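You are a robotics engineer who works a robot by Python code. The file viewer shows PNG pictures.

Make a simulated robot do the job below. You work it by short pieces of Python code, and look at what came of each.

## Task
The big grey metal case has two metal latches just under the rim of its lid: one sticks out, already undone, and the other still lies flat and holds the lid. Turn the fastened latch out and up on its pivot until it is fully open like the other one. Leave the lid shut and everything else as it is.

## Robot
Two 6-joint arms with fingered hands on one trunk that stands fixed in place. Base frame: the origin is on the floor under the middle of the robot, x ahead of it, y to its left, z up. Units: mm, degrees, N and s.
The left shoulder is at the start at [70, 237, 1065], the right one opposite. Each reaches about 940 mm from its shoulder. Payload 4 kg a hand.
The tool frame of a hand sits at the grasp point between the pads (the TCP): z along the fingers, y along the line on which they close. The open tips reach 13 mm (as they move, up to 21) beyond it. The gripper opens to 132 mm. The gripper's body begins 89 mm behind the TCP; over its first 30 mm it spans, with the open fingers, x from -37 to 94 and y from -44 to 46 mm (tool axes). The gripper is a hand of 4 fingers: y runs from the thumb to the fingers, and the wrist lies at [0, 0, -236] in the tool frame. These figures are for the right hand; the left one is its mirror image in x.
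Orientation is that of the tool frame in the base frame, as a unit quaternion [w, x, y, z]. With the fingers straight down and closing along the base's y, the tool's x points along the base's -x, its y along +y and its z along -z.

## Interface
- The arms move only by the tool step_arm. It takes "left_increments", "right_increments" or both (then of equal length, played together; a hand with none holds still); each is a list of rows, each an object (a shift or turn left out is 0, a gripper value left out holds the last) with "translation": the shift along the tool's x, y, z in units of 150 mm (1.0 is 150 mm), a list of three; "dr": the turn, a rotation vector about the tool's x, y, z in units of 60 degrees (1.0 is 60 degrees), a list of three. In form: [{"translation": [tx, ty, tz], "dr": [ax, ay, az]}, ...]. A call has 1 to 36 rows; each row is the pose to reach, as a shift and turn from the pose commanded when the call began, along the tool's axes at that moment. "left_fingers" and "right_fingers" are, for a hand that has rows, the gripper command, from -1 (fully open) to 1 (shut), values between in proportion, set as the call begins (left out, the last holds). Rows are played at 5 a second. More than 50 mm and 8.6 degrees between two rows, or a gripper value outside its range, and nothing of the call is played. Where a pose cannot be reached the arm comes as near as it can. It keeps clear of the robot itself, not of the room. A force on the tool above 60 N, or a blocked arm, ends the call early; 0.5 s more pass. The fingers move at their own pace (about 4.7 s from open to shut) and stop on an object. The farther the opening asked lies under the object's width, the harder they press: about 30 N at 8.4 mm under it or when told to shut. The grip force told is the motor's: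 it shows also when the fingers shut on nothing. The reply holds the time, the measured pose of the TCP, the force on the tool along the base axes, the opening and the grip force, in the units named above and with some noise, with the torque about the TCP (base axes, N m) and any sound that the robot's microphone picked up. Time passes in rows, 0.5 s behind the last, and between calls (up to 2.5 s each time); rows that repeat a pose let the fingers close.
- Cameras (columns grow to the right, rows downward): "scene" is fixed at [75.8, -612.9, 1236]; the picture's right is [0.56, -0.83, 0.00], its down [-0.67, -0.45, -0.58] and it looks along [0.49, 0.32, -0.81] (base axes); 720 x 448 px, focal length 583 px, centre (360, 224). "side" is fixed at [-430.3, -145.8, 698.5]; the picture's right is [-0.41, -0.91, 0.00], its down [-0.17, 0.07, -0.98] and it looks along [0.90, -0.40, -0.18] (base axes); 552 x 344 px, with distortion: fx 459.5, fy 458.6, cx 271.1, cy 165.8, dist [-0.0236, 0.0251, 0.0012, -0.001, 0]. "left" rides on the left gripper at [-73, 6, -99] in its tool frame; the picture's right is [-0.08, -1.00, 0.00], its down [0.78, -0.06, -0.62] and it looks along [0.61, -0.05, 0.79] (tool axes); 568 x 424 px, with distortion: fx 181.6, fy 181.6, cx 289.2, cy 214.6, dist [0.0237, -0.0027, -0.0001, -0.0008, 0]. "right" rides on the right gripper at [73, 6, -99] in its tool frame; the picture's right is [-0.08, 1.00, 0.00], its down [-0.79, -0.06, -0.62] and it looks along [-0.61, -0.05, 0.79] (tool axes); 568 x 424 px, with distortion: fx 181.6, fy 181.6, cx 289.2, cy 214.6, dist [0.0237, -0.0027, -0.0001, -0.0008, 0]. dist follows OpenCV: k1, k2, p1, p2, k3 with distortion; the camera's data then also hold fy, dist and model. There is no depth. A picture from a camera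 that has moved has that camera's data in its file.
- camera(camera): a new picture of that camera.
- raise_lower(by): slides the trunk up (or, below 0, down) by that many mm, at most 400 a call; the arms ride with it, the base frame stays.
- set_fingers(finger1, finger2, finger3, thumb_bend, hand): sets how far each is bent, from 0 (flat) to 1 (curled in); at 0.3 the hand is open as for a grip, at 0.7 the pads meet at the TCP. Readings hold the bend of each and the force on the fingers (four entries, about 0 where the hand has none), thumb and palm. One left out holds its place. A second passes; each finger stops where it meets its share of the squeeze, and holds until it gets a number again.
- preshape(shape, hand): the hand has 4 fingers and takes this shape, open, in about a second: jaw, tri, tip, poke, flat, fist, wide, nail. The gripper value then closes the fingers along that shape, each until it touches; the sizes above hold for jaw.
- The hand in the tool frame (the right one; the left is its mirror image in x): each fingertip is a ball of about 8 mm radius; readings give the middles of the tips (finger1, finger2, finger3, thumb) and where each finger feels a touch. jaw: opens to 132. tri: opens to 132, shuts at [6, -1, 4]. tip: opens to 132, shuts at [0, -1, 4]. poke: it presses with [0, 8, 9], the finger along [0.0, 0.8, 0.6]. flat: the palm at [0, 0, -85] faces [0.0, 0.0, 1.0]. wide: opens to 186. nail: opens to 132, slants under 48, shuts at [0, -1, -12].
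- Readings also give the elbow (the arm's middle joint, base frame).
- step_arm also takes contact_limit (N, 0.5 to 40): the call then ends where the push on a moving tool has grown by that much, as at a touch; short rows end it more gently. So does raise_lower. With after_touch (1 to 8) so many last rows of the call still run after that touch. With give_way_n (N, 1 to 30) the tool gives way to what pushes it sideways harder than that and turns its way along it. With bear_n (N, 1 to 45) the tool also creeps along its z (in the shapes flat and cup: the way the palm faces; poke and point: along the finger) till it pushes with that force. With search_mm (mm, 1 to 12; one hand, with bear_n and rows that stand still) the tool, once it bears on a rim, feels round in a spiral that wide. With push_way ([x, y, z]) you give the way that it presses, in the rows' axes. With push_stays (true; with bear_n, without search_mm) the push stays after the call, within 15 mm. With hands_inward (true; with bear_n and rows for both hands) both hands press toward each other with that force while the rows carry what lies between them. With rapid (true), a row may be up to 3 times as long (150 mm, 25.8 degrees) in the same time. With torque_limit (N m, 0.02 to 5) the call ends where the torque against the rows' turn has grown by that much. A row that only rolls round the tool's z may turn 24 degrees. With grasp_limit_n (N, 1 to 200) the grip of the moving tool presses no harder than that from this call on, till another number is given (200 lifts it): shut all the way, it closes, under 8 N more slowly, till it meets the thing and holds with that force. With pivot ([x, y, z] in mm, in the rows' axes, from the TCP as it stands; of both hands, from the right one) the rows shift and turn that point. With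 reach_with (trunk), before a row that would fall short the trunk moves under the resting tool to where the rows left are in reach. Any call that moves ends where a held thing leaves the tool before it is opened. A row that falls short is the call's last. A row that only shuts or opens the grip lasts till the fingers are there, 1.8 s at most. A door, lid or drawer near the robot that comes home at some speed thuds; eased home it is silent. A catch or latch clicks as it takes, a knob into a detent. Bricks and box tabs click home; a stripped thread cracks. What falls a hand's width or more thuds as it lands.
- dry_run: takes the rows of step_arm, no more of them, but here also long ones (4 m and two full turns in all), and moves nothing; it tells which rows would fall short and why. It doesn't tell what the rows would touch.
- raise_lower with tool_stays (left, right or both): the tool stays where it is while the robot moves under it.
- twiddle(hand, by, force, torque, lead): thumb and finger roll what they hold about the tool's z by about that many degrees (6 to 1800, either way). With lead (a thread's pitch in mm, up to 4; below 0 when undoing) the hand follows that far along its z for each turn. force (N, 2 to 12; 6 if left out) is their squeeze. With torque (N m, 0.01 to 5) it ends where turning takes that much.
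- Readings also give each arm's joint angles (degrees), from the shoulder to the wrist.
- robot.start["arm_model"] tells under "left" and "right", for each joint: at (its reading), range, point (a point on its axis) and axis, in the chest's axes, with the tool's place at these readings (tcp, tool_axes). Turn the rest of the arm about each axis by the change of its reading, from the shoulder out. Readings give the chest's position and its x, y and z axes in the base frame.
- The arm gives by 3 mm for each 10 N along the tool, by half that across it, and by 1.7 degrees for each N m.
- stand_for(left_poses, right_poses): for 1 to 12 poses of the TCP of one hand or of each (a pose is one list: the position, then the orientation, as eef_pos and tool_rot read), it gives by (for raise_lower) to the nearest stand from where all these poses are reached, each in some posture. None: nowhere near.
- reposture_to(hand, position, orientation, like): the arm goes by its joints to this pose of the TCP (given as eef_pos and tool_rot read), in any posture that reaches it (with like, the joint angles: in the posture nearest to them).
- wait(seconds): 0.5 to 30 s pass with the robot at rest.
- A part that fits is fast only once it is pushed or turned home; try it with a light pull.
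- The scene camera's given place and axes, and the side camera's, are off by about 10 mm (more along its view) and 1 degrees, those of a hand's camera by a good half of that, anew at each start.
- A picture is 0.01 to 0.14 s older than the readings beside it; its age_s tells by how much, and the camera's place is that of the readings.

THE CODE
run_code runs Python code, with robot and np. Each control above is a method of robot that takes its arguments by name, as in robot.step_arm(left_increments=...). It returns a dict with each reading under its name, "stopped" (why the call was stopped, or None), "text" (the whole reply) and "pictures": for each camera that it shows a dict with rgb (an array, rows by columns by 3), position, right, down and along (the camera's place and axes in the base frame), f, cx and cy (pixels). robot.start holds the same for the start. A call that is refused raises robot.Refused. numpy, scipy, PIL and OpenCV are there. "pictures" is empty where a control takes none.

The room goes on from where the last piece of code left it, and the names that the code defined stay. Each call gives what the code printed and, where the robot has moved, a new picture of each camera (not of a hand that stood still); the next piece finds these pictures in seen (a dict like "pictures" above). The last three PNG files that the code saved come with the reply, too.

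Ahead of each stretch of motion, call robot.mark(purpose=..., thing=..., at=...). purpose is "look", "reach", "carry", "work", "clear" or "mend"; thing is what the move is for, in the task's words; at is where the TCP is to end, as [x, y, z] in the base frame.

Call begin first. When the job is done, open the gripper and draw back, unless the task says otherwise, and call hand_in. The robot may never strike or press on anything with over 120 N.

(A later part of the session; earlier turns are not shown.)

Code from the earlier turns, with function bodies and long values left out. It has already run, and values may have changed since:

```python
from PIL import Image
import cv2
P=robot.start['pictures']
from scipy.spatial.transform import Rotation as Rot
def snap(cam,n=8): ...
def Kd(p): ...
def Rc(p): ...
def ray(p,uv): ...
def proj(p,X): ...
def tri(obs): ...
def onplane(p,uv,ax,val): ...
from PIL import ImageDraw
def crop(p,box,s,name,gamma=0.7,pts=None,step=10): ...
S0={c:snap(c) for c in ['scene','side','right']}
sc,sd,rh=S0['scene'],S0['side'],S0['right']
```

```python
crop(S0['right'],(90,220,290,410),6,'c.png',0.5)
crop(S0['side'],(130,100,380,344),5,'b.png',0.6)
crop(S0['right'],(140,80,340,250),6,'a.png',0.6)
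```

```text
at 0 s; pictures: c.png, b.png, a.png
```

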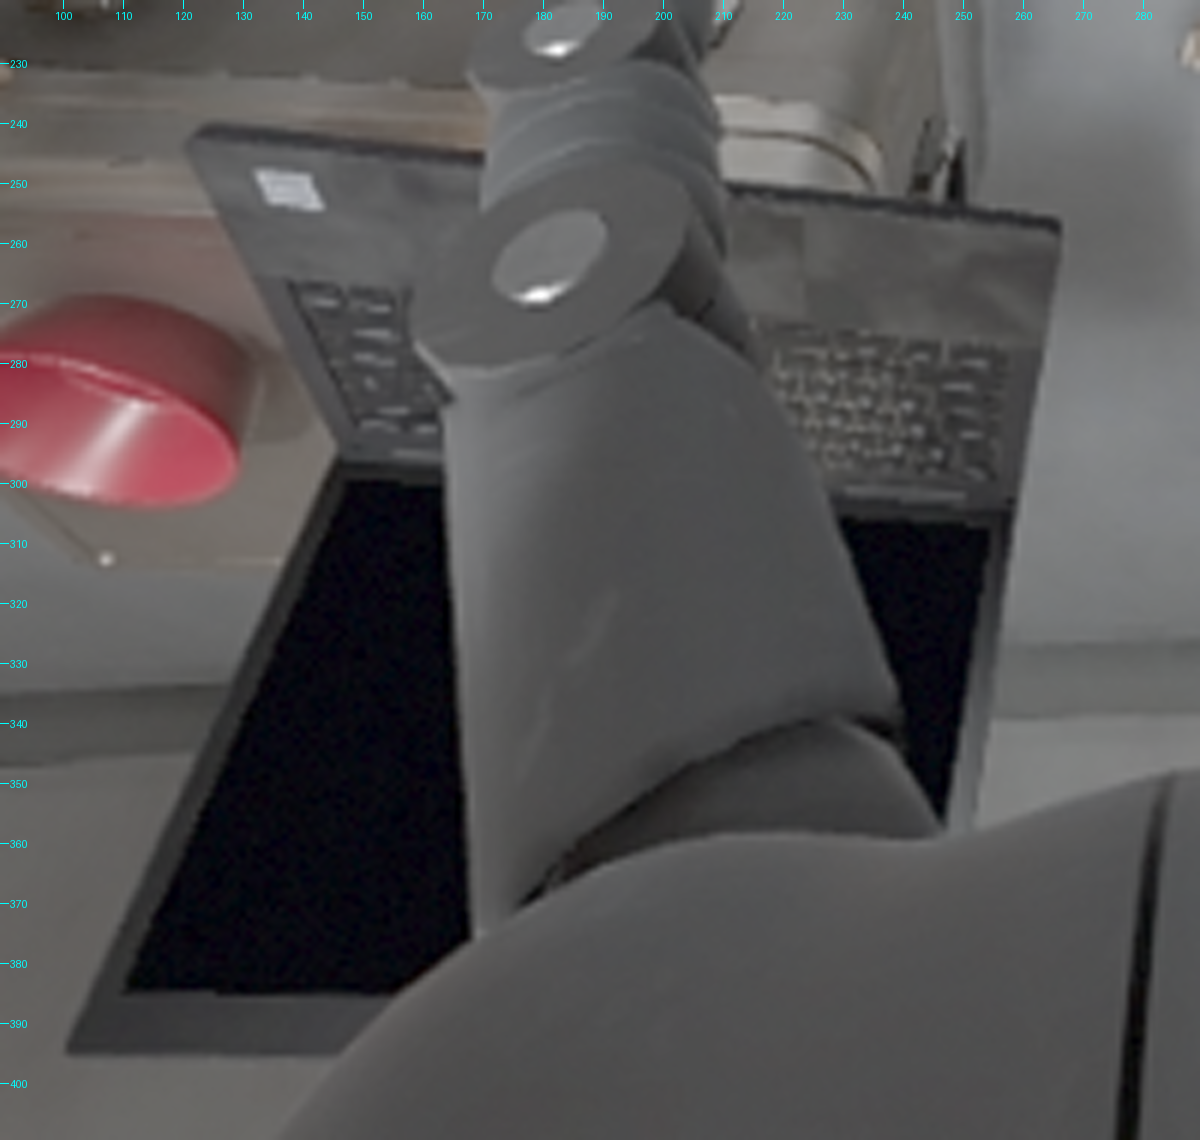

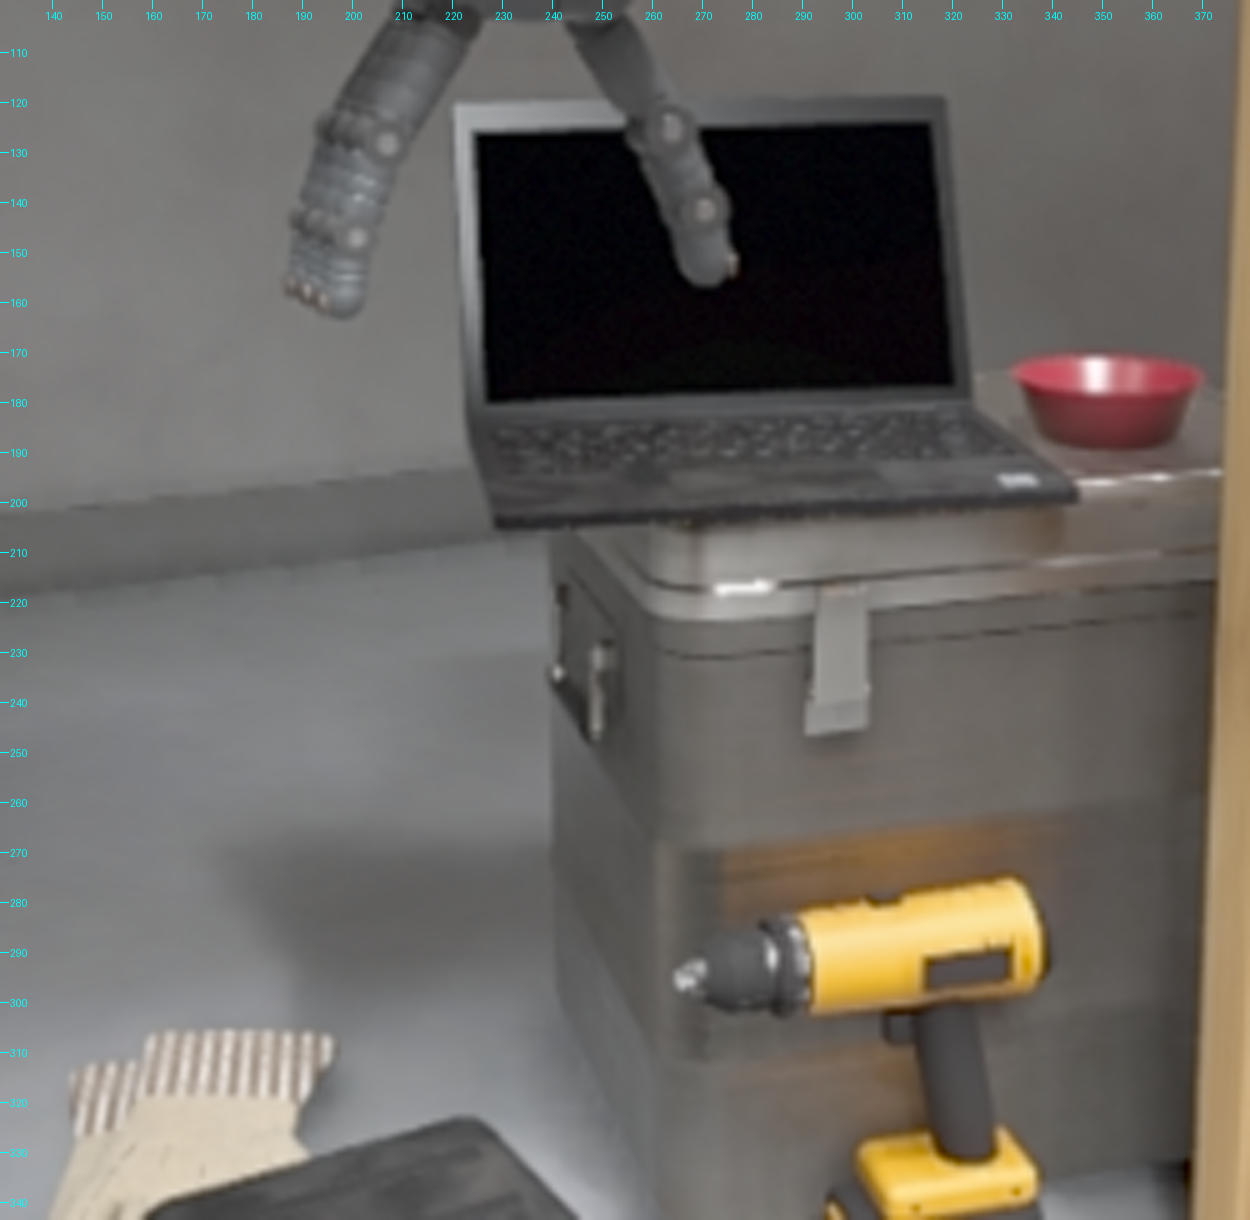

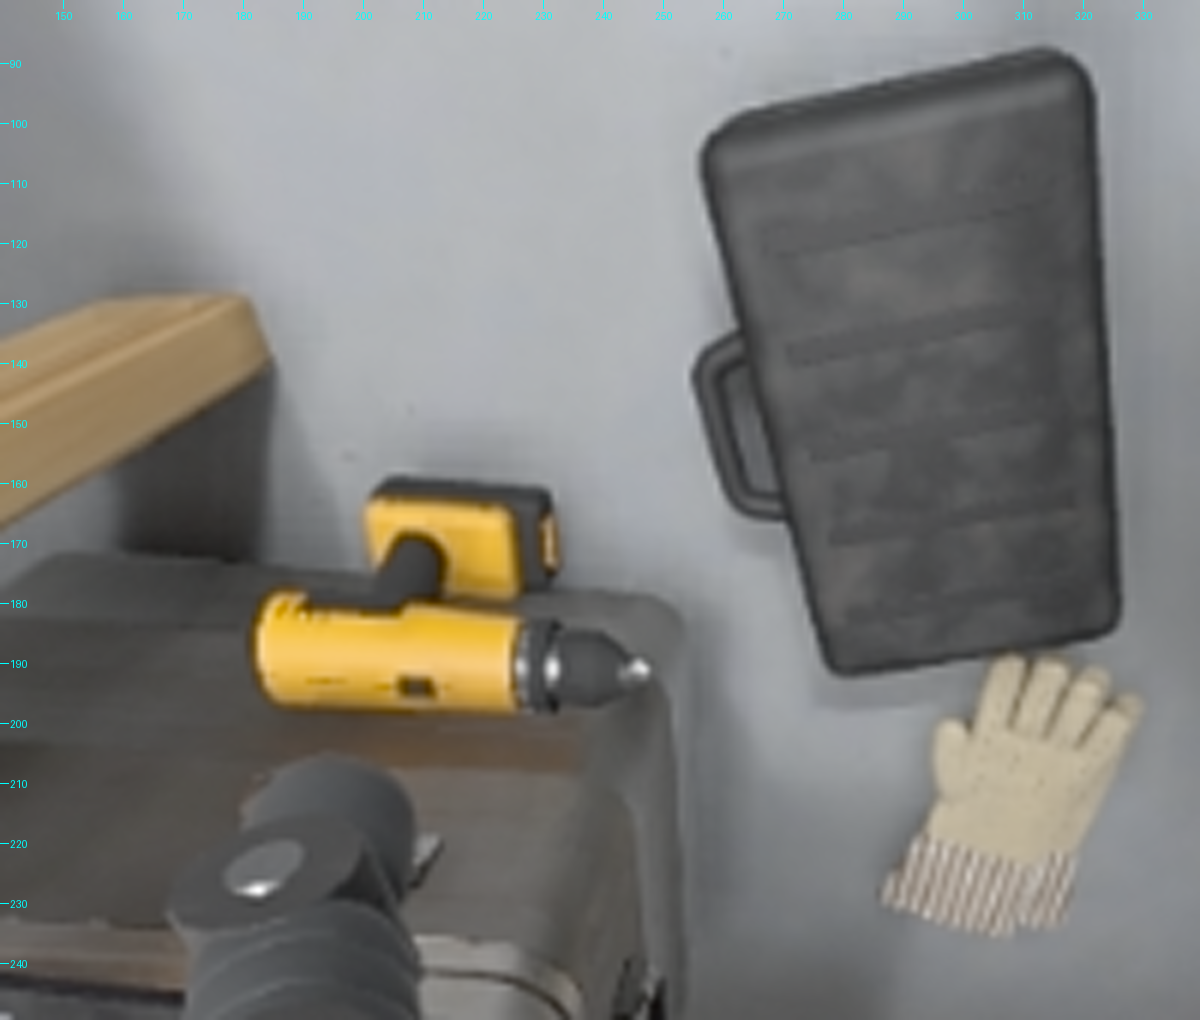

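```python
from scipy.optimize import least_squares
def qR(q): return Rot.from_quat([q[1],q[2],q[3],q[0]]).as_matrix()
def Rq(R):
    q=Rot.from_matrix(R).as_quat(); return [float(q[3]),float(q[0]),float(q[1]),float(q[2])]
st=robot.start
rh['tp']=np.array(st['right_eef_pos']); rh['tR']=qR(st['right_tool_rot'])
views={'sc':(sc,'scene'),'sd':(sd,'side'),'r0':(rh,'right')}
obs={
'plBL':{'sc':(554.5,360.3),'sd':(290.5,246.5),'r0':(213,218.8)},
'plBR':{'sc':(571.3,372.5),'sd':(303,245)},
'pivL':{'sc':(557.5,356),'sd':(291.8,238)},
'pivR':{'sc':(575,367),'sd':(303,237)},
'topL':{'sc':(565.5,347.5),'sd':(293.5,218)},
'topR':{'sc':(580,357),'sd':(303,217)},
'lapFL':{'sc':(492,271),'sd':(228.3,204),'r0':(266.3,257)},
'lapFR':{'sc':(648,399.5),'sd':(345.3,198.5),'r0':(121,241.5)},
'stick':{'sc':(641,376.5),'sd':(333,195.7),'r0':(137.7,251.2)},
'drilltip':{'sc':(496,370),'sd':(264.7,295.5),'r0':(248,191)},
'drillsw':{'sc':(550.3,400.8),'sd':(306.3,279.3),'r0':(208.7,194)},
'scrTL':{'sc':(618.8,126),'sd':(224,126)},
'scrBL':{'sc':(569,205),'sd':(226.6,180.2),'r0':(254.5,307.6)},
'scrBR':{'sd':(320.2,176.5),'r0':(146.8,299.3)},
'scrTR':{'sd':(315.6,124),'r0':(109.8,384.6)},
'lidTR':{'sd':(318.6,119),'r0':(100,395)},
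'lidTL':{'sc':(620.5,114.5),'sd':(220.2,120.2)},
'glove':{'sc':(459.5,233.5),'sd':(143.5,313),'r0':(316,233.5)},
'thumb':{'sd':(270.5,151.7),'sc':(428.5,342)},
'f1':{'sd':(197.8,159)},
}
known={'thumb':(rh['tp']+rh['tR']@np.array([0,-75.5,4]),[1.5,1.5,1.5]),'f1':(rh['tp']+rh['tR']@np.array([23,74,5]),[1.5,1.5,1.5]),'glove':(np.array([0,0,10.]),[1e5,1e5,8])}
def adj(p,kind,c):
    q=dict(p)
    if kind=='right':
        dp=p['tR']@c[:3]; dR=Rot.from_rotvec(p['tR']@np.radians(c[3:6])).as_matrix()
    else:
        dp=c[:3]; dR=Rot.from_rotvec(np.radians(c[3:6])).as_matrix()
    q['position']=p['position']+dp
    for k in ['right','down','along']: q[k]=dR@p[k]
    return q
kinds=['scene','side','right']
def BA(verbose=True,extra=None):
    names=list(obs)
    X0=[]
    for n in names:
        if len(obs[n])>1: X0.append(tri([(views[v][0],uv) for v,uv in obs[n].items()])[0])
        else: X0.append(known[n][0])
    def res(x):
        C=x[:18].reshape(3,6); X=x[18:].reshape(-1,3)
        r=[C[0,:3]/8,C[0,3:]/.6,C[1,:3]/8,C[1,3:]/.6,C[2,:3]/4,C[2,3:]/.4]
        for v,(p,k) in views.items():
            q=adj(p,k,C[kinds.index(k)])
            idx=[i for i,n in enumerate(names) if v in obs[n]]
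            if idx: r.append(((proj(q,X[idx])-np.array([obs[names[i]][v] for i in idx]))/0.7).ravel())
        for n,(k,s) in known.items(): r.append((X[names.index(n)]-k)/np.array(s))
        if extra: r.append(extra(dict(zip(names,X)),C))
        return np.concatenate(r)
    s=least_squares(res,np.concatenate([np.zeros(18),np.ravel(X0)]),loss='soft_l1',x_scale='jac')
    C=s.x[:18].reshape(3,6);X=dict(zip(names,s.x[18:].reshape(-1,3)))
    V={v:adj(p,k,C[kinds.index(k)]) for v,(p,k) in views.items()}
    cov=np.linalg.inv(s.jac.T@s.jac); sg=np.sqrt(np.diag(cov))[18:].reshape(-1,3)
    if verbose:
        print(C.round(2),s.cost)
        for i,n in enumerate(names): print(n,X[n].round(1),sg[i].round(1),{v:(proj(V[v],X[n])[0]-uv).round(1).tolist() for v,uv in obs[n].items()})
    return C,X,V
C,X,V=BA()
# case front line
for v,uvs,z in [('sc',[(541,325.5),(567,345),(652,405),(675,419.5)],343),('r0',[(80,230),(130,232),(165,234),(215,236)],332),('r0',[(155,171.5),(180,174),(240,178)],0)]:
    print(v,z,[onplane(V[v],uv,2,z).tolist() for uv in uvs])
```

```text
[[-6.71  4.52 10.15  0.53 -0.37 -0.15]
 [14.91 -3.43  1.06 -0.25 -0.59 -0.33]
 [ 4.21 -3.26 -2.3  -0.02  0.48 -0.19]] 10.246177237212532
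plBL [ 594.6 -660.1  289.5] [4.9 3.4 4.2] {'sc': [-0.0, -0.0], 'sd': [-0.1, 0.1], 'r0': [-0.2, 0.0]}
plBR [ 588.6 -692.8  291.1] [5.  3.6 4.4] {'sc': [0.1, 0.1], 'sd': [-0.3, -0.1]}
pivL [ 590.9 -660.4  314.1] [4.8 3.4 4.1] {'sc': [0.1, 0.3], 'sd': [-0.5, -0.1]}
pivR [ 589.4 -692.5  312.7] [4.9 3.6 4.2] {'sc': [0.1, 0.2], 'sd': [-0.4, -0.1]}
topL [ 581.4 -662.   369.2] [4.3 3.2 3.7] {'sc': [-0.1, -0.1], 'sd': [0.2, 0.1]}
topR [ 578.4 -687.5  369.6] [4.4 3.3 3.7] {'sc': [-0.0, -0.1], 'sd': [0.2, 0.0]}
lapFL [ 618.9 -503.8  412.7] [4.5 2.7 3.6] {'sc': [-0.4, -0.4], 'sd': [0.8, 0.5], 'r0': [-0.3, 0.2]}
lapFR [ 543.5 -789.3  415.1] [4.2 4.  3.6] {'sc': [-0.0, 0.1], 'sd': [-0.1, 0.2], 'r0': [-0.1, 0.2]}
stick [ 570.7 -769.3  418.2] [4.3 3.9 3.6] {'sc': [-0.0, -0.1], 'sd': [-0.2, 0.3], 'r0': [-0.3, -0.0]}
drilltip [ 576.1 -579.8  178.1] [5.4 3.4 5.1] {'sc': [-0.1, -0.4], 'sd': [0.2, 0.1], 'r0': [-0.4, -0.3]}
drillsw [ 561.9 -688.8  208.1] [5.2 3.8 5. ] {'sc': [0.2, 0.3], 'sd': [-0.4, -0.2], 'r0': [0.1, -0.1]}
scrTL [ 866.  -575.6  583.1] [7.  3.7 4.2] {'sc': [0.1, 0.2], 'sd': [-0.4, -0.2]}
scrBL [ 803.3 -560.9  434.3] [6.2 3.4 3.8] {'sc': [0.1, 0.1], 'sd': [0.0, -0.2], 'r0': [0.3, -0.1]}
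scrBR [ 728.8 -824.7  436.9] [10.1  8.   5.2] {'sd': [0.2, -0.2], 'r0': [0.2, -0.1]}
scrTR [ 789.4 -840.5  585.6] [15.2 11.4  4.4] {'sd': [0.0, -0.1], 'r0': [0.0, -0.0]}
lidTR [ 797.6 -855.2  599.4] [15.4 11.8  4.4] {'sd': [0.0, -0.0], 'r0': [0.0, -0.0]}
lidTL [ 874.7 -569.4  598.8] [7.  3.7 4.2] {'sc': [-0.1, -0.2], 'sd': [0.3, 0.1]}
glove [ 942.8 -333.2    8. ] [10.1  5.5  6.9] {'sc': [-0.0, -0.1], 'sd': [0.6, 0.1], 'r0': [1.1, 0.1]}
thumb [ 373.8 -504.9  575.5] [1.5 1.4 1.3] {'sd': [0.2, -0.2], 'sc': [-0.0, 0.1]}
f1 [ 350.5 -356.2  574.5] [1.5 1.3 1.3] {'sd': [-0.1, -0.1]}
sc 343 [[611.7, -613.7, 343.0], [602.2, -664.1, 343.0], [579.5, -812.9, 343.0], [576.5, -849.3, 343.0]]
r0 332 [[573.0, -975.4, 332.0], [589.1, -858.3, 332.0], [602.7, -774.3, 332.0], [619.8, -648.3, 332.0]]
r0 0 [[564.1, -978.4, 0.0], [580.9, -886.1, -0.0], [614.6, -652.2, 0.0]]
at 0 s; pictures: none, as the robot has not moved
```

```python
def onpl(p,uv,P0,n):
    o,v=ray(p,uv); return o+v*((P0-o)@n)/(v@n)
a=np.radians(8.2)
n=np.array([-np.cos(a),np.sin(a),0]); t=np.array([np.sin(a),np.cos(a),0]); up=np.array([0,0,1.])
piv=(X['pivL']+X['pivR'])/2
def loc(Q): d=Q-piv; return np.array([d@n,d@t,d[2]]).round(1)
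for k in ['plBL','plBR','pivL','pivR','topL','topR','lapFL','lapFR','drillsw','drilltip']: print(k,loc(X[k]))
r0=V['r0']
for nm,uv in [('open pivot near',(107.5,219.5)),('open pivot far',(93.5,219)),('plate bottom near',(116.5,213.5)),('keeper near',(91,231)),('keeper far',(79.5,231))]:
    print(nm,loc(onpl(r0,uv,piv,n)))
Pn=onpl(r0,(107.5,219.5),piv,n)
for nm,uv in [('lever tip near',(103.5,198)),('hook tip near',(103,194)),('root',(107.5,217))]:
    print(nm,loc(onpl(r0,uv,Pn-2*t,t)))
# table leg
for uv in [(184.5,138),(180,128.5),(158,129)]: print('leg foot',onplane(r0,uv,2,0))
for uv in [(379,59),(393,51),(397,105),(416,106),(368,340),(405,340)]:
    print(uv,[onplane(V['sd'],uv,0,x).tolist() for x in (300,350,400)])
for uv in [(665,447),(719,412)]:
    print(uv,[onplane(V['sc'],uv,2,x).tolist() for x in (600,700,760)])
crop(S0['right'],(0,0,284,300),4,'a.png',0.5,step=20)
crop(robot.start['pictures']['left'],(284,150,568,424),4,'b.png',0.5,step=20)
```

```text
plBL [ -2.1  16.9 -23.9]
plBR [ -0.8 -16.4 -22.3]
pivL [ 1.6 16.   0.7]
pivR [ -1.6 -16.   -0.7]
topL [10.8 13.1 55.8]
topR [ 10.  -12.5  56.2]
lapFL [ -3.8 175.   99.3]
lapFR [  30.1 -118.4  101.7]
drillsw [  26.2  -16.2 -105.3]
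drilltip [  27.7   93.7 -135.3]
open pivot near [   0.  -233.1    2.7]
open pivot far [  -0.  -265.1    3.4]
plate bottom near [   0.  -230.   -22.7]
keeper near [   0.  -236.7   45.7]
keeper far [   0.  -259.9   47.3]
lever tip near [  49.  -235.1  -21. ]
hook tip near [  57.8 -235.1  -25.5]
root [   3.8 -235.1   -2.5]
leg foot [ 449.2 -809.8    0. ]
leg foot [ 418.2 -811.7    0. ]
leg foot [ 415.1 -886.7    0. ]
(379, 59) [[300.0, -693.4, 748.8], [350.0, -731.4, 752.3], [400.0, -769.5, 755.7]]
(393, 51) [[300.0, -725.2, 764.4], [350.0, -765.5, 769.0], [400.0, -805.7, 773.5]]
(397, 105) [[300.0, -740.3, 662.6], [350.0, -781.6, 660.1], [400.0, -822.9, 657.5]]
(416, 106) [[300.0, -787.8, 659.9], [350.0, -832.4, 657.2], [400.0, -877.0, 654.4]]
(368, 340) [[300.0, -693.7, 177.6], [350.0, -731.8, 141.1], [400.0, -769.8, 104.6]]
(405, 340) [[300.0, -792.7, 153.0], [350.0, -837.7, 114.8], [400.0, -882.7, 76.6]]
(665, 447) [[396.6, -780.3, 600.0], [345.9, -753.7, 700.0], [315.5, -737.7, 760.0]]
(719, 412) [[467.4, -819.0, 600.0], [405.8, -786.4, 700.0], [368.8, -766.9, 760.0]]
at 0 s; pictures: a.png, b.png
```

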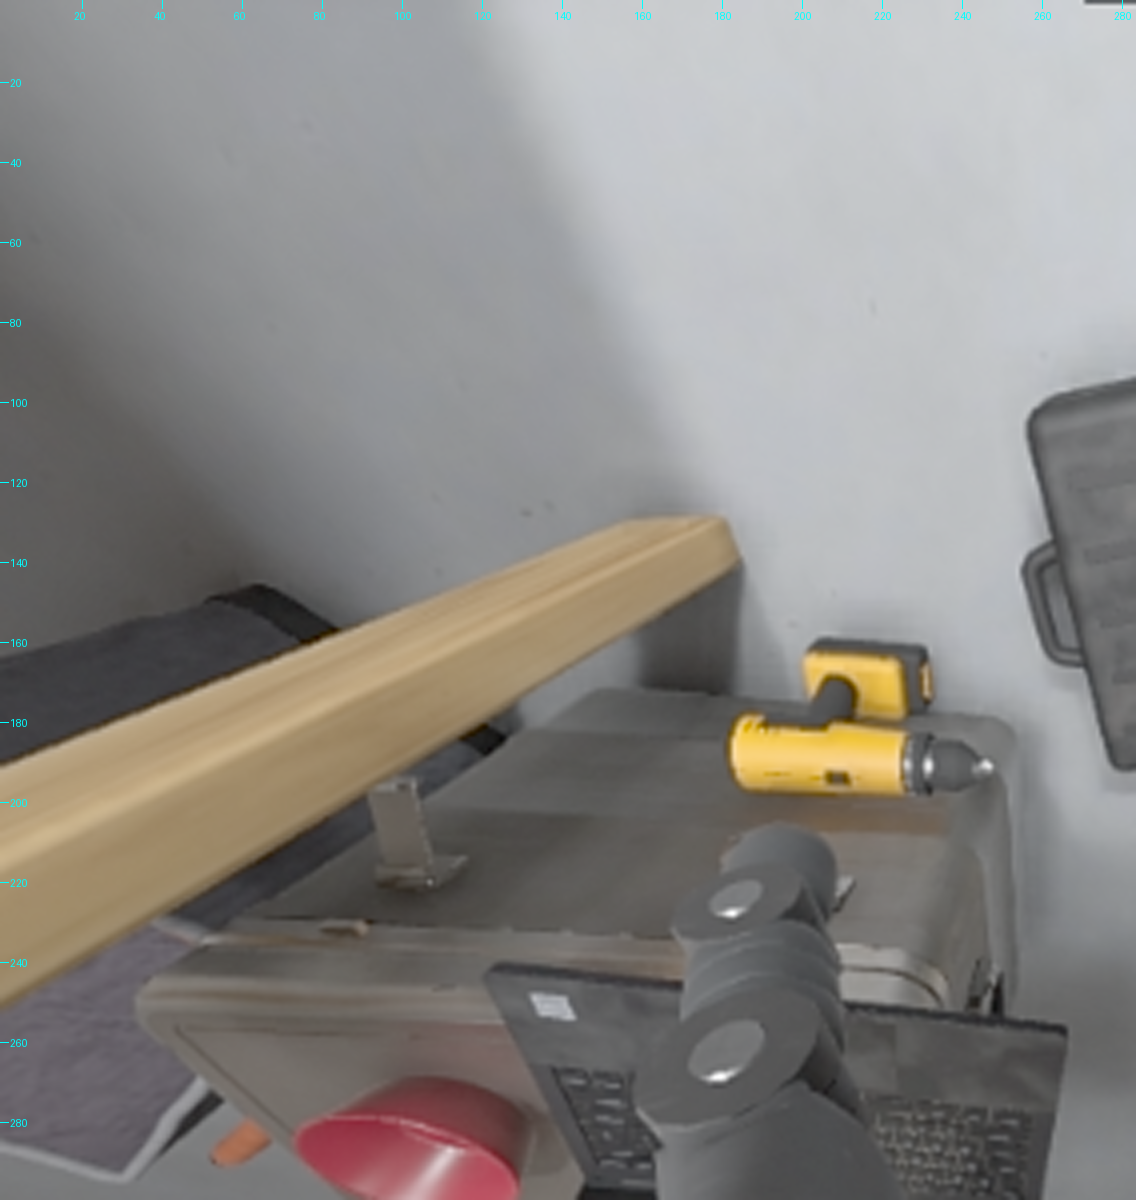

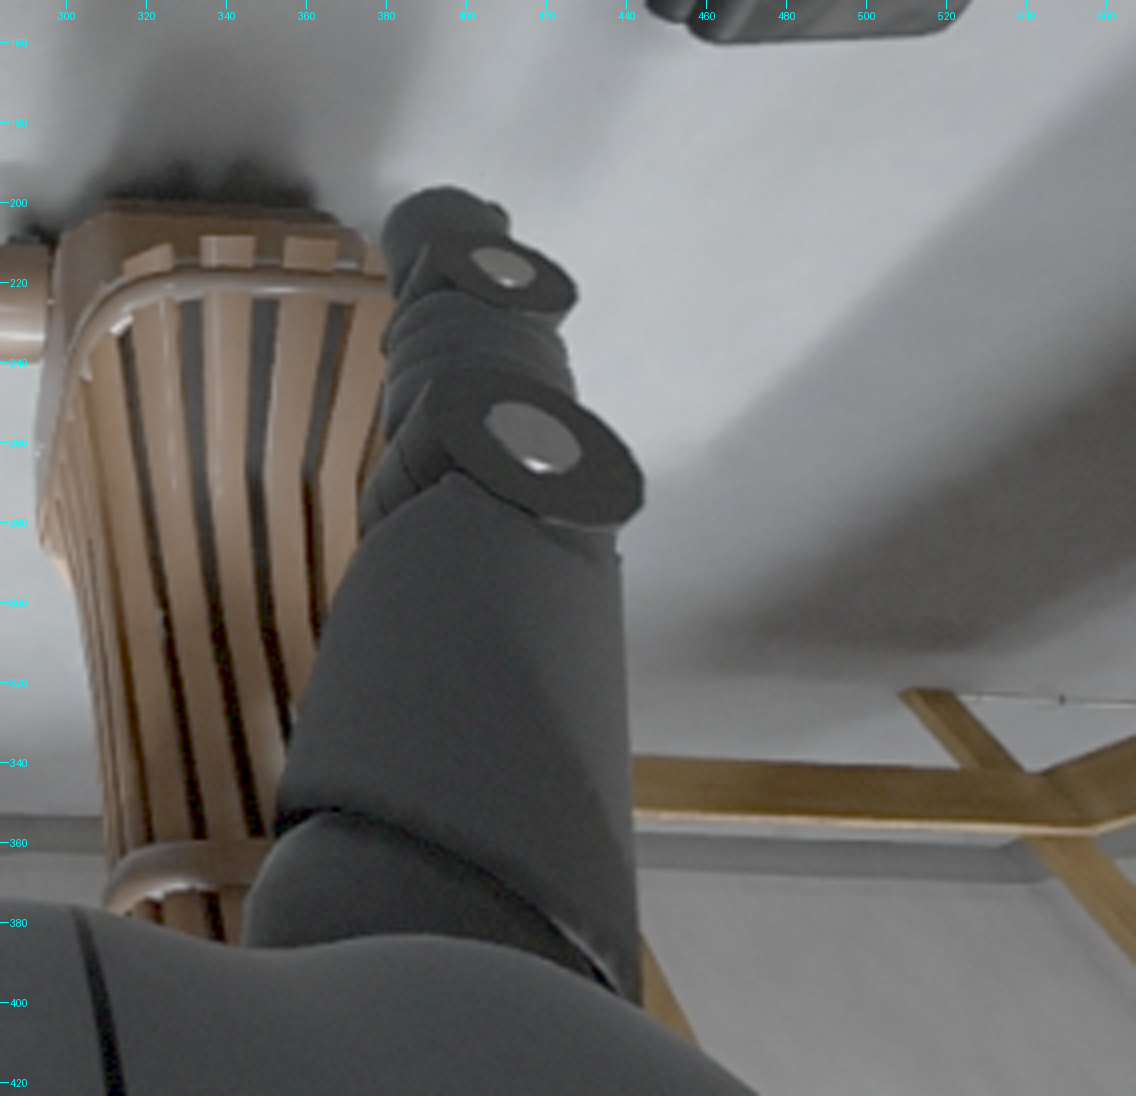

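```python
AM=robot.start['arm_model']['right']
def fk(q,chest):
    R=np.eye(3);p=np.zeros(3);pts=[]
    for i in range(7):
        ax=np.array(AM['axis'][i]);pt=np.array(AM['point'][i]);pts.append(R@pt+p+chest)
        if np.linalg.norm(ax)<.5: continue
        Ri=Rot.from_rotvec(ax/np.linalg.norm(ax)*np.radians(q[i]-AM['at'][i])).as_matrix()
        p=R@(pt-Ri@pt)+p;R=R@Ri
    return R@np.array(AM['tcp'])+p+chest,R@np.array(AM['tool_axes']).T,np.array(pts)
def ik(P,R,chest,q0):
    idx=[0,1,3,4,5,6]
    def f(x):
        q=np.zeros(7);q[idx]=x;p,r,_=fk(q,chest)
        return np.r_[p-P,300*Rot.from_matrix(r@R.T).as_rotvec()]
    s=least_squares(f,np.array(q0)[idx]);q=np.zeros(7);q[idx]=s.x
    return q,s.cost
def toolR(pitch):
    p=np.radians(pitch);z=-n*np.cos(p)-up*np.sin(p);y=t;return np.column_stack([np.cross(y,z),y,z])
for by in (-150,-200,-250,-300):
    ch=np.array([-0.9,0.2,1065.3+by])
    for pitch,Pq in [(15,piv+n*10+up*48),(25,piv+n*10+up*48),(40,piv+n*46-up*20),(20,piv+n*70+up*60)]:
        q,c=ik(Pq,toolR(pitch),ch,[0,50,0,80,0,-20,-40])
        print(by,pitch,q.round(0),round(c,1),fk(q,ch)[2][[3,5]].round(0).tolist())
print(robot.stand_for(right_poses=[list(piv+n*10+up*48)+Rq(toolR(20)),list(piv+n*46-up*20)+Rq(toolR(30))])['text'])
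print('shelf foot',onplane(V['sc'],(50,160),2,0),onplane(robot.start['pictures']['left'],(85,50),2,0))
```

```text
-150 15 [ 17.  36.   0.  21. -19.  39. -43.] 0.0 [[185.0, -448.0, 649.0], [354.0, -643.0, 423.0]]
-150 25 [  9.  39.   0.  39. -40.  24. -16.] 0.0 [[143.0, -464.0, 647.0], [368.0, -645.0, 461.0]]
-150 40 [  12.   38.    0.   33.  109.  -25. -171.] 0.0 [[160.0, -457.0, 646.0], [365.0, -644.0, 445.0]]
-150 20 [ -7.  43.   0.  54.  -8.  22. -38.] 0.0 [[67.0, -481.0, 651.0], [301.0, -635.0, 454.0]]
-200 15 [  3.  42.   0.  48. -14.  24. -35.] 0.0 [[113.0, -475.0, 600.0], [354.0, -643.0, 423.0]]
-200 25 [  0.  45.   0.  56. -50.  16.   4.] 0.0 [[102.0, -490.0, 613.0], [368.0, -645.0, 461.0]]
-200 40 [   2.   43.    0.   52.   91.  -22. -143.] 0.0 [[109.0, -483.0, 607.0], [365.0, -644.0, 445.0]]
-200 20 [-16.  50.   0.  67.   6.  14. -43.] 0.0 [[37.0, -511.0, 635.0], [301.0, -635.0, 454.0]]
-250 15 [ -5.  48.   0.  62.  -8.  16. -33.] 0.0 [[80.0, -502.0, 573.0], [354.0, -643.0, 423.0]]
-250 25 [ -6.  52.   0.  67. -65.  11.  27.] 0.0 [[77.0, -518.0, 592.0], [368.0, -645.0, 461.0]]
-250 40 [  -5.   50.    0.   64.   80.  -22. -122.] 0.0 [[81.0, -510.0, 582.0], [365.0, -644.0, 445.0]]
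-250 20 [-24.  59.   0.  77.  42.  10. -69.] 0.0 [[24.0, -544.0, 635.0], [301.0, -635.0, 454.0]]
-300 15 [-11.  55.   0.  72.   8.   9. -40.] 0.0 [[60.0, -531.0, 559.0], [354.0, -643.0, 423.0]]
-300 25 [ -12.   60.    0.   76.   96.   -8. -124.] 0.0 [[63.0, -546.0, 583.0], [368.0, -644.0, 461.0]]
-300 40 [ -11.   57.    0.   74.   74.  -22. -106.] 0.0 [[64.0, -539.0, 570.0], [365.0, -644.0, 445.0]]
-300 20 [-35.  73.   0.  86. -94. -17.  82.] 0.0 [[35.0, -580.0, 663.0], [301.0, -635.0, 454.0]]
by: -300.0
shelf foot [527.3 780.2   0. ] [524.6 797.   -0. ]
at 0 s; pictures: scene, side
```

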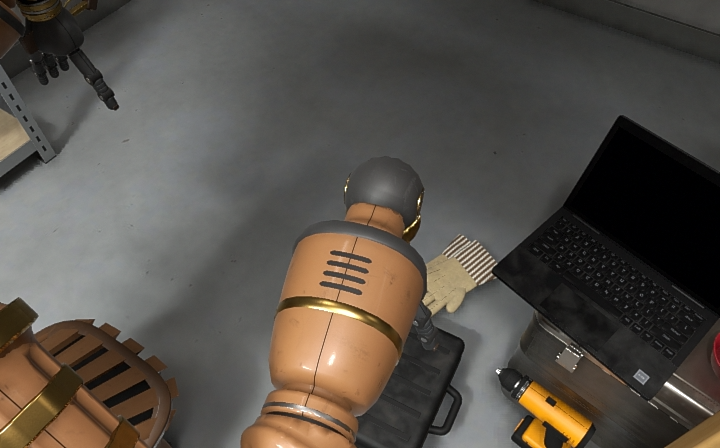

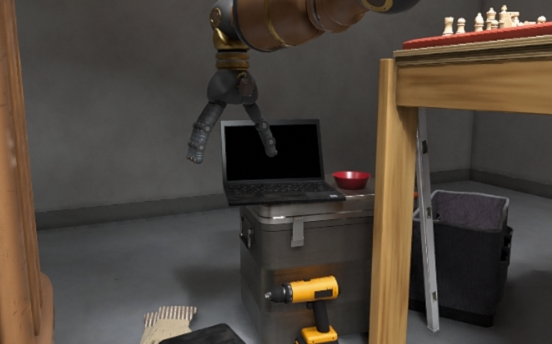

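```python
from scipy.spatial.transform import Slerp
for by in (-220,-260,-300,-360):
  ch=np.array([-0.9,0.2,1065.3+by])
  for pitch in (30,35,40):
    q=np.array([-10,55,0,70,80,-22,-115.]);out=[]
    for Pq in [piv+n*70+up*80]+[piv+50*(n*np.sin(np.radians(b))+up*np.cos(np.radians(b))) for b in (12,60,100,130)]:
        q,c=ik(Pq,toolR(pitch),ch,q); out.append(q[4:].round(0).tolist())
    print(by,pitch,out)
def rows_for(Pc,Rc_,poses):
    rows=[]
    for Pq,R in poses:
        rows.append({'translation':(Rc_.T@(Pq-Pc)/150).tolist(),'dr':(np.degrees(Rot.from_matrix(Rc_.T@R).as_rotvec())/60).tolist()})
    return rows
def line(P0,R0,P1,R1,N,ease=True):
    sl=Slerp([0,1],Rot.from_matrix([R0,R1]));out=[]
    for i in range(1,N+1):
        s=i/N
        if ease: s=0.5*s+0.5*(3*s*s-2*s**3)
        s=min(s,1)
        out.append((P0+(P1-P0)*s,sl(s).as_matrix()))
    return out
```

```text
-220 30 [[110.0, -3.0, -134.0], [98.0, -16.0, -141.0], [113.0, -13.0, -154.0], [125.0, -15.0, -170.0], [128.0, -19.0, -180.0]]
-220 35 [[76.0, -8.0, -98.0], [82.0, -21.0, -124.0], [90.0, -17.0, -130.0], [100.0, -17.0, -145.0], [106.0, -20.0, -158.0]]
-220 40 [[72.0, -15.0, -93.0], [73.0, -27.0, -116.0], [78.0, -22.0, -117.0], [84.0, -22.0, -129.0], [89.0, -23.0, -140.0]]
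-260 30 [[111.0, 5.0, -122.0], [87.0, -15.0, -122.0], [100.0, -10.0, -133.0], [113.0, -12.0, -151.0], [117.0, -15.0, -161.0]]
-260 35 [[2.0, -3.0, -9.0], [76.0, -21.0, -111.0], [81.0, -15.0, -113.0], [89.0, -16.0, -127.0], [94.0, -18.0, -138.0]]
-260 40 [[57.0, -7.0, -62.0], [71.0, -28.0, -106.0], [74.0, -22.0, -105.0], [77.0, -22.0, -114.0], [80.0, -23.0, -124.0]]
-300 30 [[107.0, 17.0, -102.0], [116.0, 38.0, -77.0], [117.0, 42.0, -79.0], [122.0, 49.0, -75.0], [125.0, 51.0, -70.0]]
-300 35 [[118.0, 9.0, -113.0], [112.0, 30.0, -75.0], [114.0, 33.0, -79.0], [118.0, 41.0, -74.0], [121.0, 44.0, -69.0]]
-300 40 [[25.0, -3.0, -20.0], [-74.0, -22.0, 110.0], [-70.0, -25.0, 103.0], [-66.0, -33.0, 108.0], [-64.0, -37.0, 114.0]]
-360 30 [[109.0, 11.0, -104.0], [110.0, 20.0, -90.0], [110.0, 15.0, -102.0], [113.0, 34.0, -86.0], [117.0, 42.0, -79.0]]
-360 35 [[32.0, -3.0, -27.0], [71.0, -16.0, -81.0], [-43.0, -5.0, 49.0], [63.0, -8.0, -75.0], [74.0, -14.0, -97.0]]
-360 40 [[83.0, -13.0, -79.0], [73.0, -25.0, -86.0], [56.0, -6.0, -51.0], [70.0, -15.0, -82.0], [71.0, -22.0, -94.0]]
at 0 s; pictures: none, as the robot has not moved
```

```python
ch=np.array([-0.9,0.2,1065.3-220])
Ppre=piv+n*60+up*68; Rpre=toolR(37)
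q=np.array(st['right_joint angles'])
for Pq,R in line(rh['tp']-up*220,rh['tR'],Ppre,Rpre,14):
    q,c=ik(Pq,R,ch,q);print(Pq.round(0),q.round(0),fk(q,ch)[2][[3,5]].round(0).tolist(),loc(Pq+R@np.array([73,6,-99])))
def show(r):
    for k in ['stopped','clock','right_eef_pos','right_tool_rot','right_contact_force','right_wrist_torque','right_width','right_grasp_force','right_bend','right_finger forces','right_fingertips','right_joint angles','chest position']:
        print(k,r.get(k))
robot.mark(purpose='reach',thing='the fastened latch',at=[373.5,-430,360])
r=robot.raise_lower(by=-220); print(r['text'])
def hsnap(r,n_=6):
    p=snap('right',n_);p['tp']=np.array(r['right_eef_pos']);p['tR']=qR(r['right_tool_rot']);return p
r1=hsnap(r); print(r1['position'])
crop(r1,(0,160,284,424),4,'a.png',0.5,step=20)
```

```text
[ 380. -440.  361.] [-16.  52.   0. 113.  49. -86. -72.] [[39.0, -520.0, 627.0], [371.0, -440.0, 597.0]] [318.4 199.7 143.2]
[ 389. -454.  362.] [-18.  56.   0. 112.  50. -80. -71.] [[38.0, -533.0, 645.0], [367.0, -452.0, 597.0]] [312.7 188.  140.3]
[ 400. -470.  363.] [-20.  60.   0. 111.  52. -73. -70.] [[37.0, -546.0, 666.0], [363.0, -467.0, 597.0]] [305.5 174.1 136.5]
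[ 412. -488.  365.] [-22.  64.   0. 109.  53. -65. -68.] [[38.0, -558.0, 688.0], [359.0, -483.0, 595.0]] [297.1 158.4 131.8]
[ 425. -507.  367.] [-25.  68.   0. 108.  54. -57. -67.] [[40.0, -568.0, 710.0], [355.0, -501.0, 593.0]] [287.3 141.5 126.3]
[ 438. -528.  369.] [-28.  71.   0. 105.  54. -48. -66.] [[42.0, -575.0, 727.0], [351.0, -519.0, 588.0]] [276.4 123.8 120. ]
[ 452. -549.  371.] [-29.  73.   0. 102.  54. -41. -65.] [[44.0, -579.0, 737.0], [347.0, -538.0, 582.0]] [264.5 105.7 113.1]
[ 466. -570.  372.] [-30.  73.   0.  99.  53. -34. -65.] [[43.0, -579.0, 738.0], [344.0, -556.0, 575.0]] [251.9  87.8 105.8]
[ 480. -591.  374.] [-29.  71.   0.  96.  53. -29. -68.] [[41.0, -576.0, 730.0], [342.0, -574.0, 566.0]] [238.8  70.4  98.4]
[ 493. -610.  376.] [-27.  69.   0.  92.  55. -25. -72.] [[39.0, -572.0, 718.0], [341.0, -591.0, 557.0]] [225.7  53.9  91.2]
[ 505. -628.  378.] [-24.  67.   0.  88.  58. -21. -78.] [[39.0, -566.0, 704.0], [341.0, -607.0, 547.0]] [213.   38.9  84.4]
[ 515. -644.  379.] [-22.  64.   0.  84.  63. -18. -86.] [[40.0, -560.0, 690.0], [342.0, -621.0, 538.0]] [201.2  25.6  78.3]
[ 524. -658.  380.] [-19.  62.   0.  80.  70. -16. -95.] [[43.0, -554.0, 678.0], [343.0, -632.0, 530.0]] [191.   14.5  73.2]
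[ 531. -668.  381.] [ -17.   61.    0.   77.   77.  -14. -104.] [[47.0, -549.0, 669.0], [344.0, -641.0, 524.0]] [183.    6.   69.3]
clock: 3.3
left_eef_pos: [459.5, 237.0, 362.1]
left_tool_rot: [0.001, 0.001, 1.0, 0.0]
left_contact_force: [-0.2, 0.1, 0.1]
left_wrist_torque: [0.0, 0.0, 0.01]
left_width: 131.6
left_grasp_force: 0.0
left_shape: jaw
left_bend: [0.3, 0.3, 0.3, 0.3]
left_finger forces: [0.0, 0.1, 0.1, 0.0, 0.1, 0.0]
left_fingertips: [[-23.6, 73.2, 4.6], [-0.4, 74.6, 6.0], [22.9, 73.2, 4.3], [-0.3, -77.0, 4.0]]
left_joint angles: [5.1, 0.1, 0.0, 108.4, 0.0, -113.5, 90.0]
left_elbow: [133.9, 238.5, 488.4]
right_eef_pos: [373.6, -430.3, 360.2]
right_tool_rot: [-0.001, 0.0, 1.0, 0.0]
right_contact_force: [0.3, -0.5, -0.3]
right_wrist_torque: [0.02, 0.0, 0.01]
right_width: 132.0
right_grasp_force: 0.1
right_shape: jaw
right_bend: [0.3, 0.3, 0.3, 0.3]
right_finger forces: [0.0, 0.1, 0.0, 0.1, 0.1, 0.0]
right_fingertips: [[23.1, 73.8, 5.1], [0.0, 74.7, 5.5], [-22.7, 74.8, 5.3], [-0.1, -74.8, 4.1]]
right_joint angles: [-14.8, 50.1, 0.0, 113.4, 47.9, -90.7, -72.3]
right_elbow: [41.4, -512.5, 612.3]
trunk travel left (down, up): [-327.0, 613.0]
chest position: [-0.5, -0.4, 844.2]
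chest axes: [[1.0, 0.0, -0.0003], [0.0, 1.0, 0.0001], [0.0003, -0.0001, 1.0]]
[ 299.5 -422.7  459.2]
at 3 s; pictures: scene, right, left, side, a.png
```

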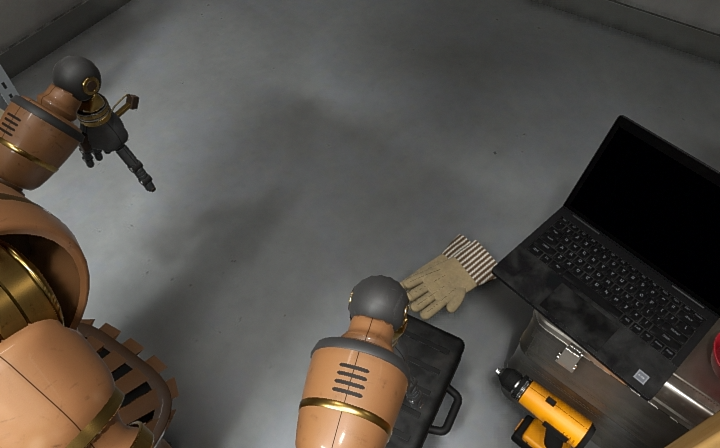

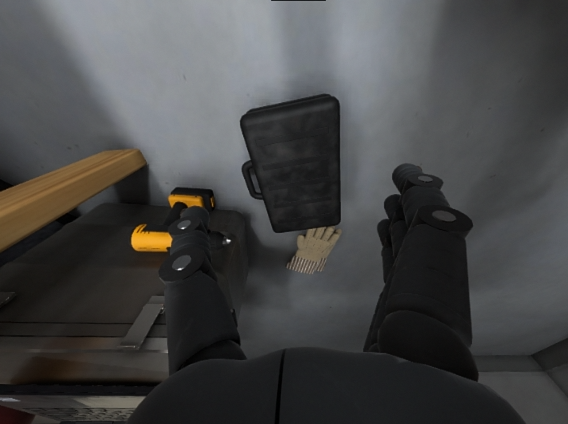

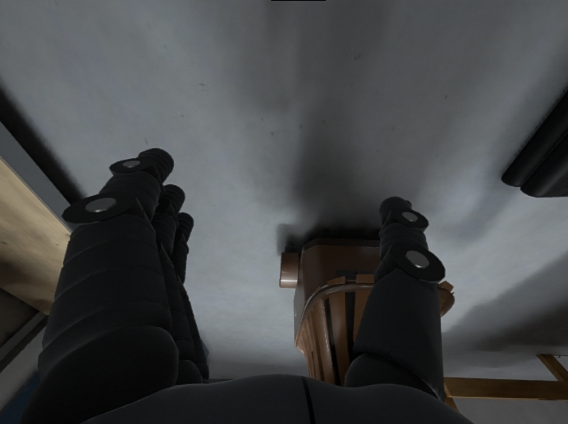

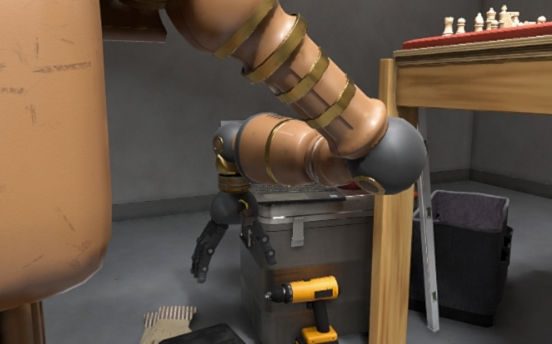

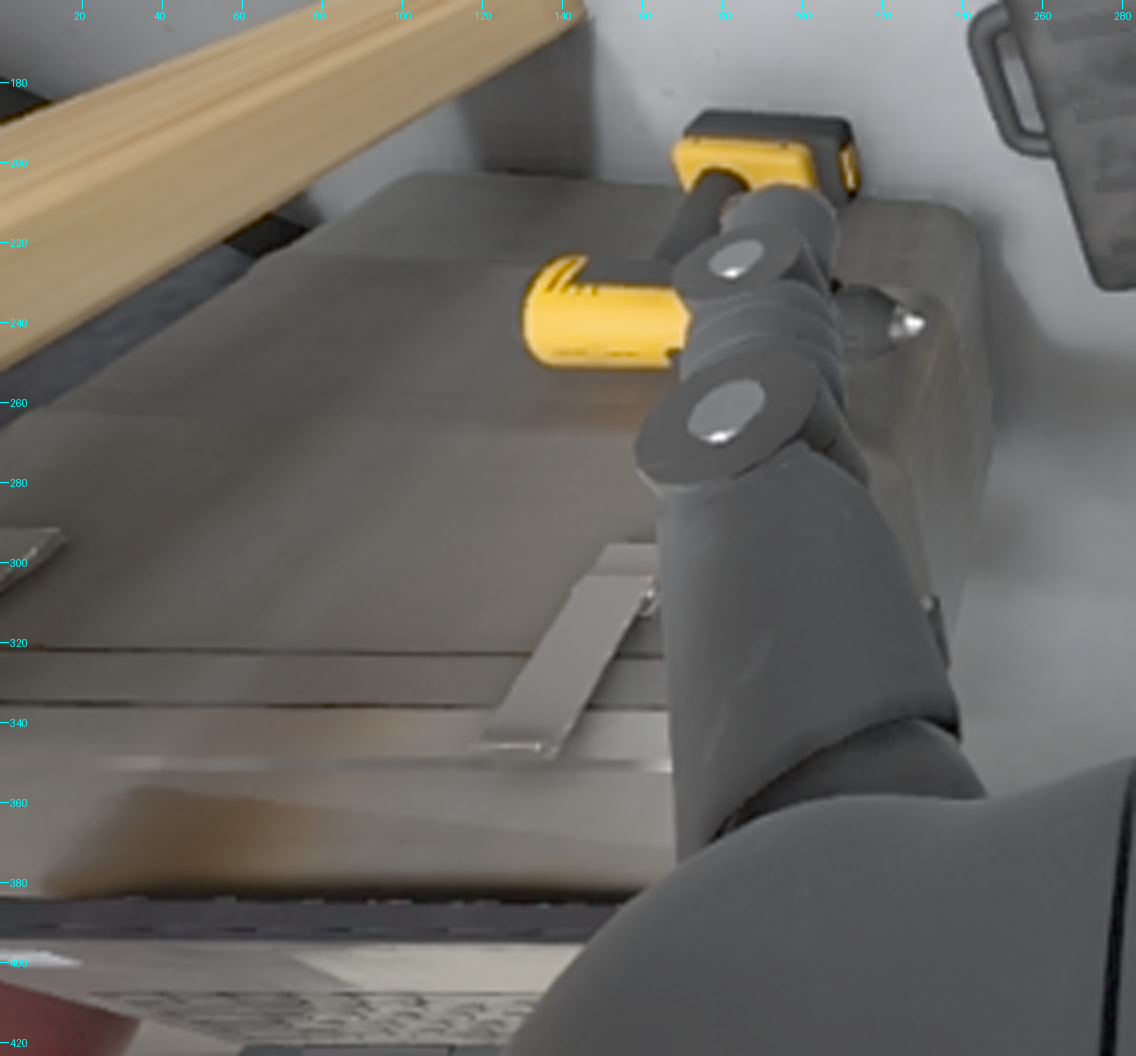

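```python
r1=hsnap(r,12)
crop(r1,(105,285,175,360),14,'a.png',0.6,step=5)
crop(r1,(0,275,40,320),14,'b.png',0.5,step=5)
Pc=np.array(r['right_eef_pos']);Rcmd=qR(r['right_tool_rot'])
print(robot.dry_run(right_increments=rows_for(Pc,Rcmd,line(Pc,Rcmd,Ppre,Rpre,12)))['text'])
# table edge
for uv in [(393,51),(470,43),(551,34)]: print(onplane(V['sd'],uv,2,775))
lp=robot.start['pictures']['left']
print(onplane(lp,(515,322),2,0))
```

```text
every row is in reach
right fingertips at the last pose, as now bent (base frame): [[532.0, -593.0, 361.0], [546.0, -595.0, 379.0], [559.0, -597.0, 397.0], [524.0, -742.0, 380.0]]
[ 416.4 -818.9  775. ]
[ 201.8 -816.   775. ]
[  45.4 -807.2  775. ]
[ -984.3 -1766.7     0. ]
at 3 s; pictures: scene, side, a.png, b.png
```

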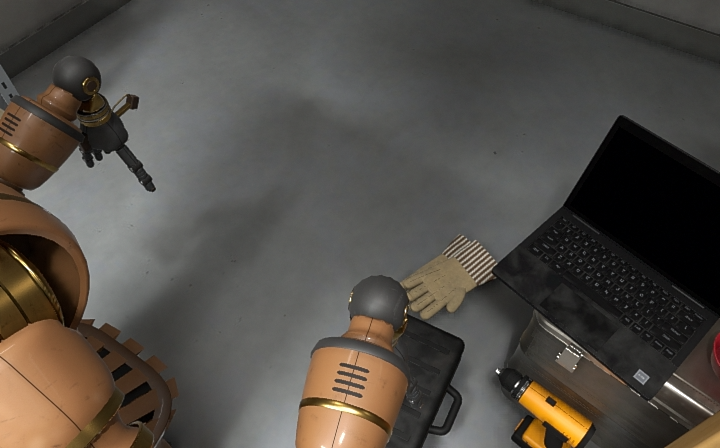

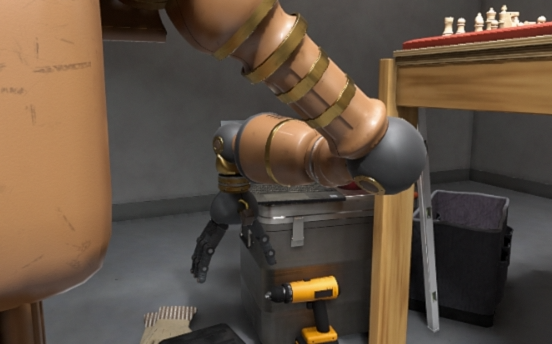

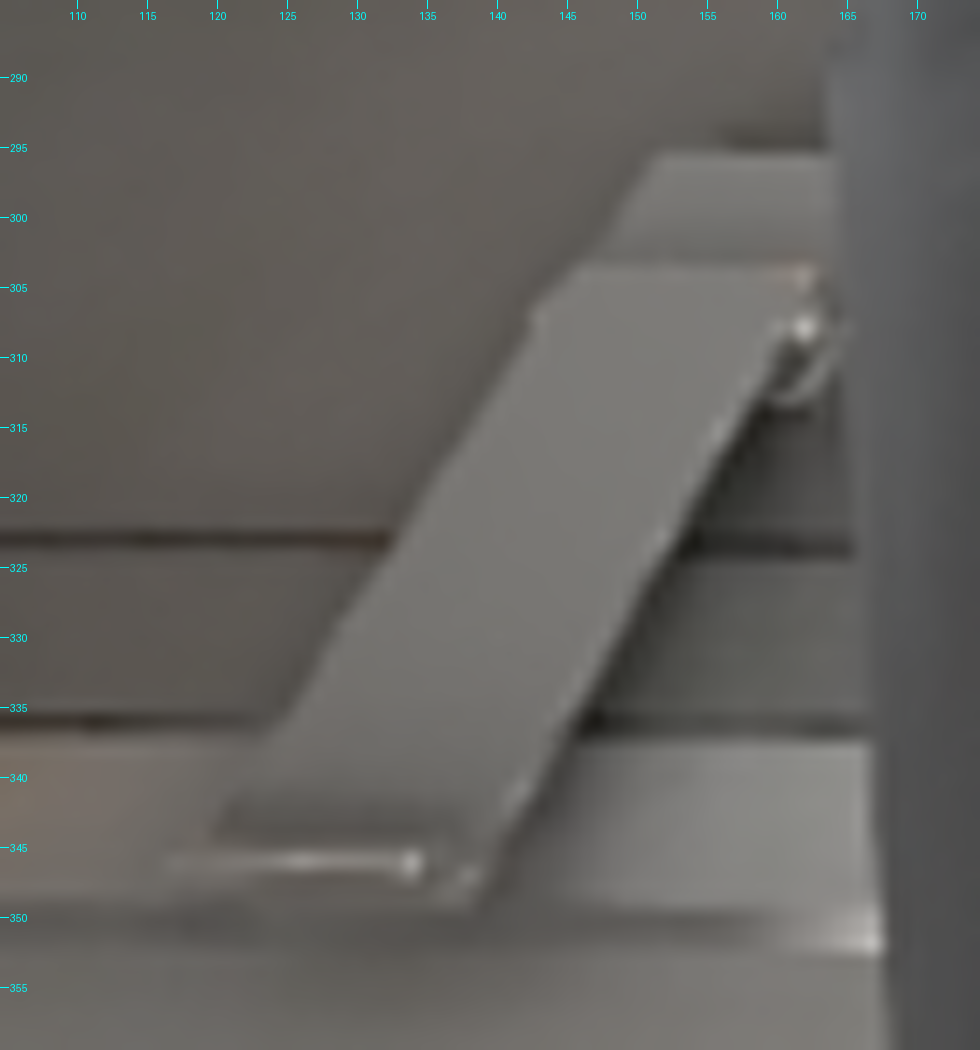

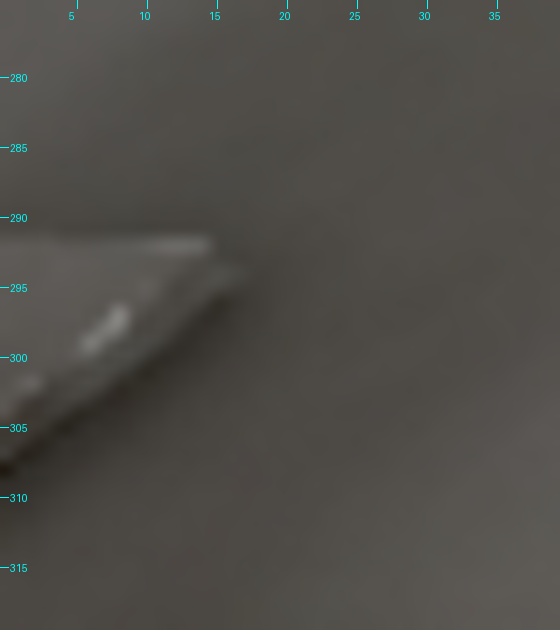

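```python
robot.mark(purpose='reach',thing='the fastened latch',at=Ppre.round(1).tolist())
r=robot.preshape(shape='tip',hand='right')
r=robot.step_arm(right_increments=rows_for(Pc,Rcmd,line(Pc,Rcmd,Ppre,Rpre,14)),right_fingers=0.24)
Pc,Rcmd=Ppre.copy(),Rpre.copy()
show(r);print(Ppre,Rq(Rpre))
r2=hsnap(r,12); sc2=snap('scene',8); sd2=snap('side',6)
crop(r2,(200,130,360,290),7,'a.png',0.6)
crop(sc2,(470,270,640,440),6,'b.png',0.6)
crop(r2,(0,100,200,300),5,'c.png',0.5)
```

```text
stopped None
clock 7.4
right_eef_pos [531.6, -667.9, 380.9]
right_tool_rot [0.444, 0.064, 0.893, -0.032]
right_contact_force [0.8, -0.4, 0.5]
right_wrist_torque [0.0, 0.02, -0.01]
right_width 49.0
right_grasp_force 0.0
right_bend [0.0, 0.55, 0.0, 0.55]
right_finger forces [0.0, 0.0, 0.0, 0.0, 0.0, 0.0]
right_fingertips [[23.0, 102.7, -11.1], [0.1, 33.0, 4.8], [-23.7, 103.1, -11.9], [-0.4, -35.3, 3.9]]
right_joint angles [-17.4, 61.1, 0.0, 77.6, 76.8, -14.4, -103.4]
chest position [-0.4, -0.5, 844.2]
[ 530.7541201  -667.91207678  381.39205299] [0.44505589605032264, 0.0639855197000486, 0.8926440303081283, -0.031902003304184745]
at 7 s; pictures: scene, right, side, a.png, b.png, c.png
```

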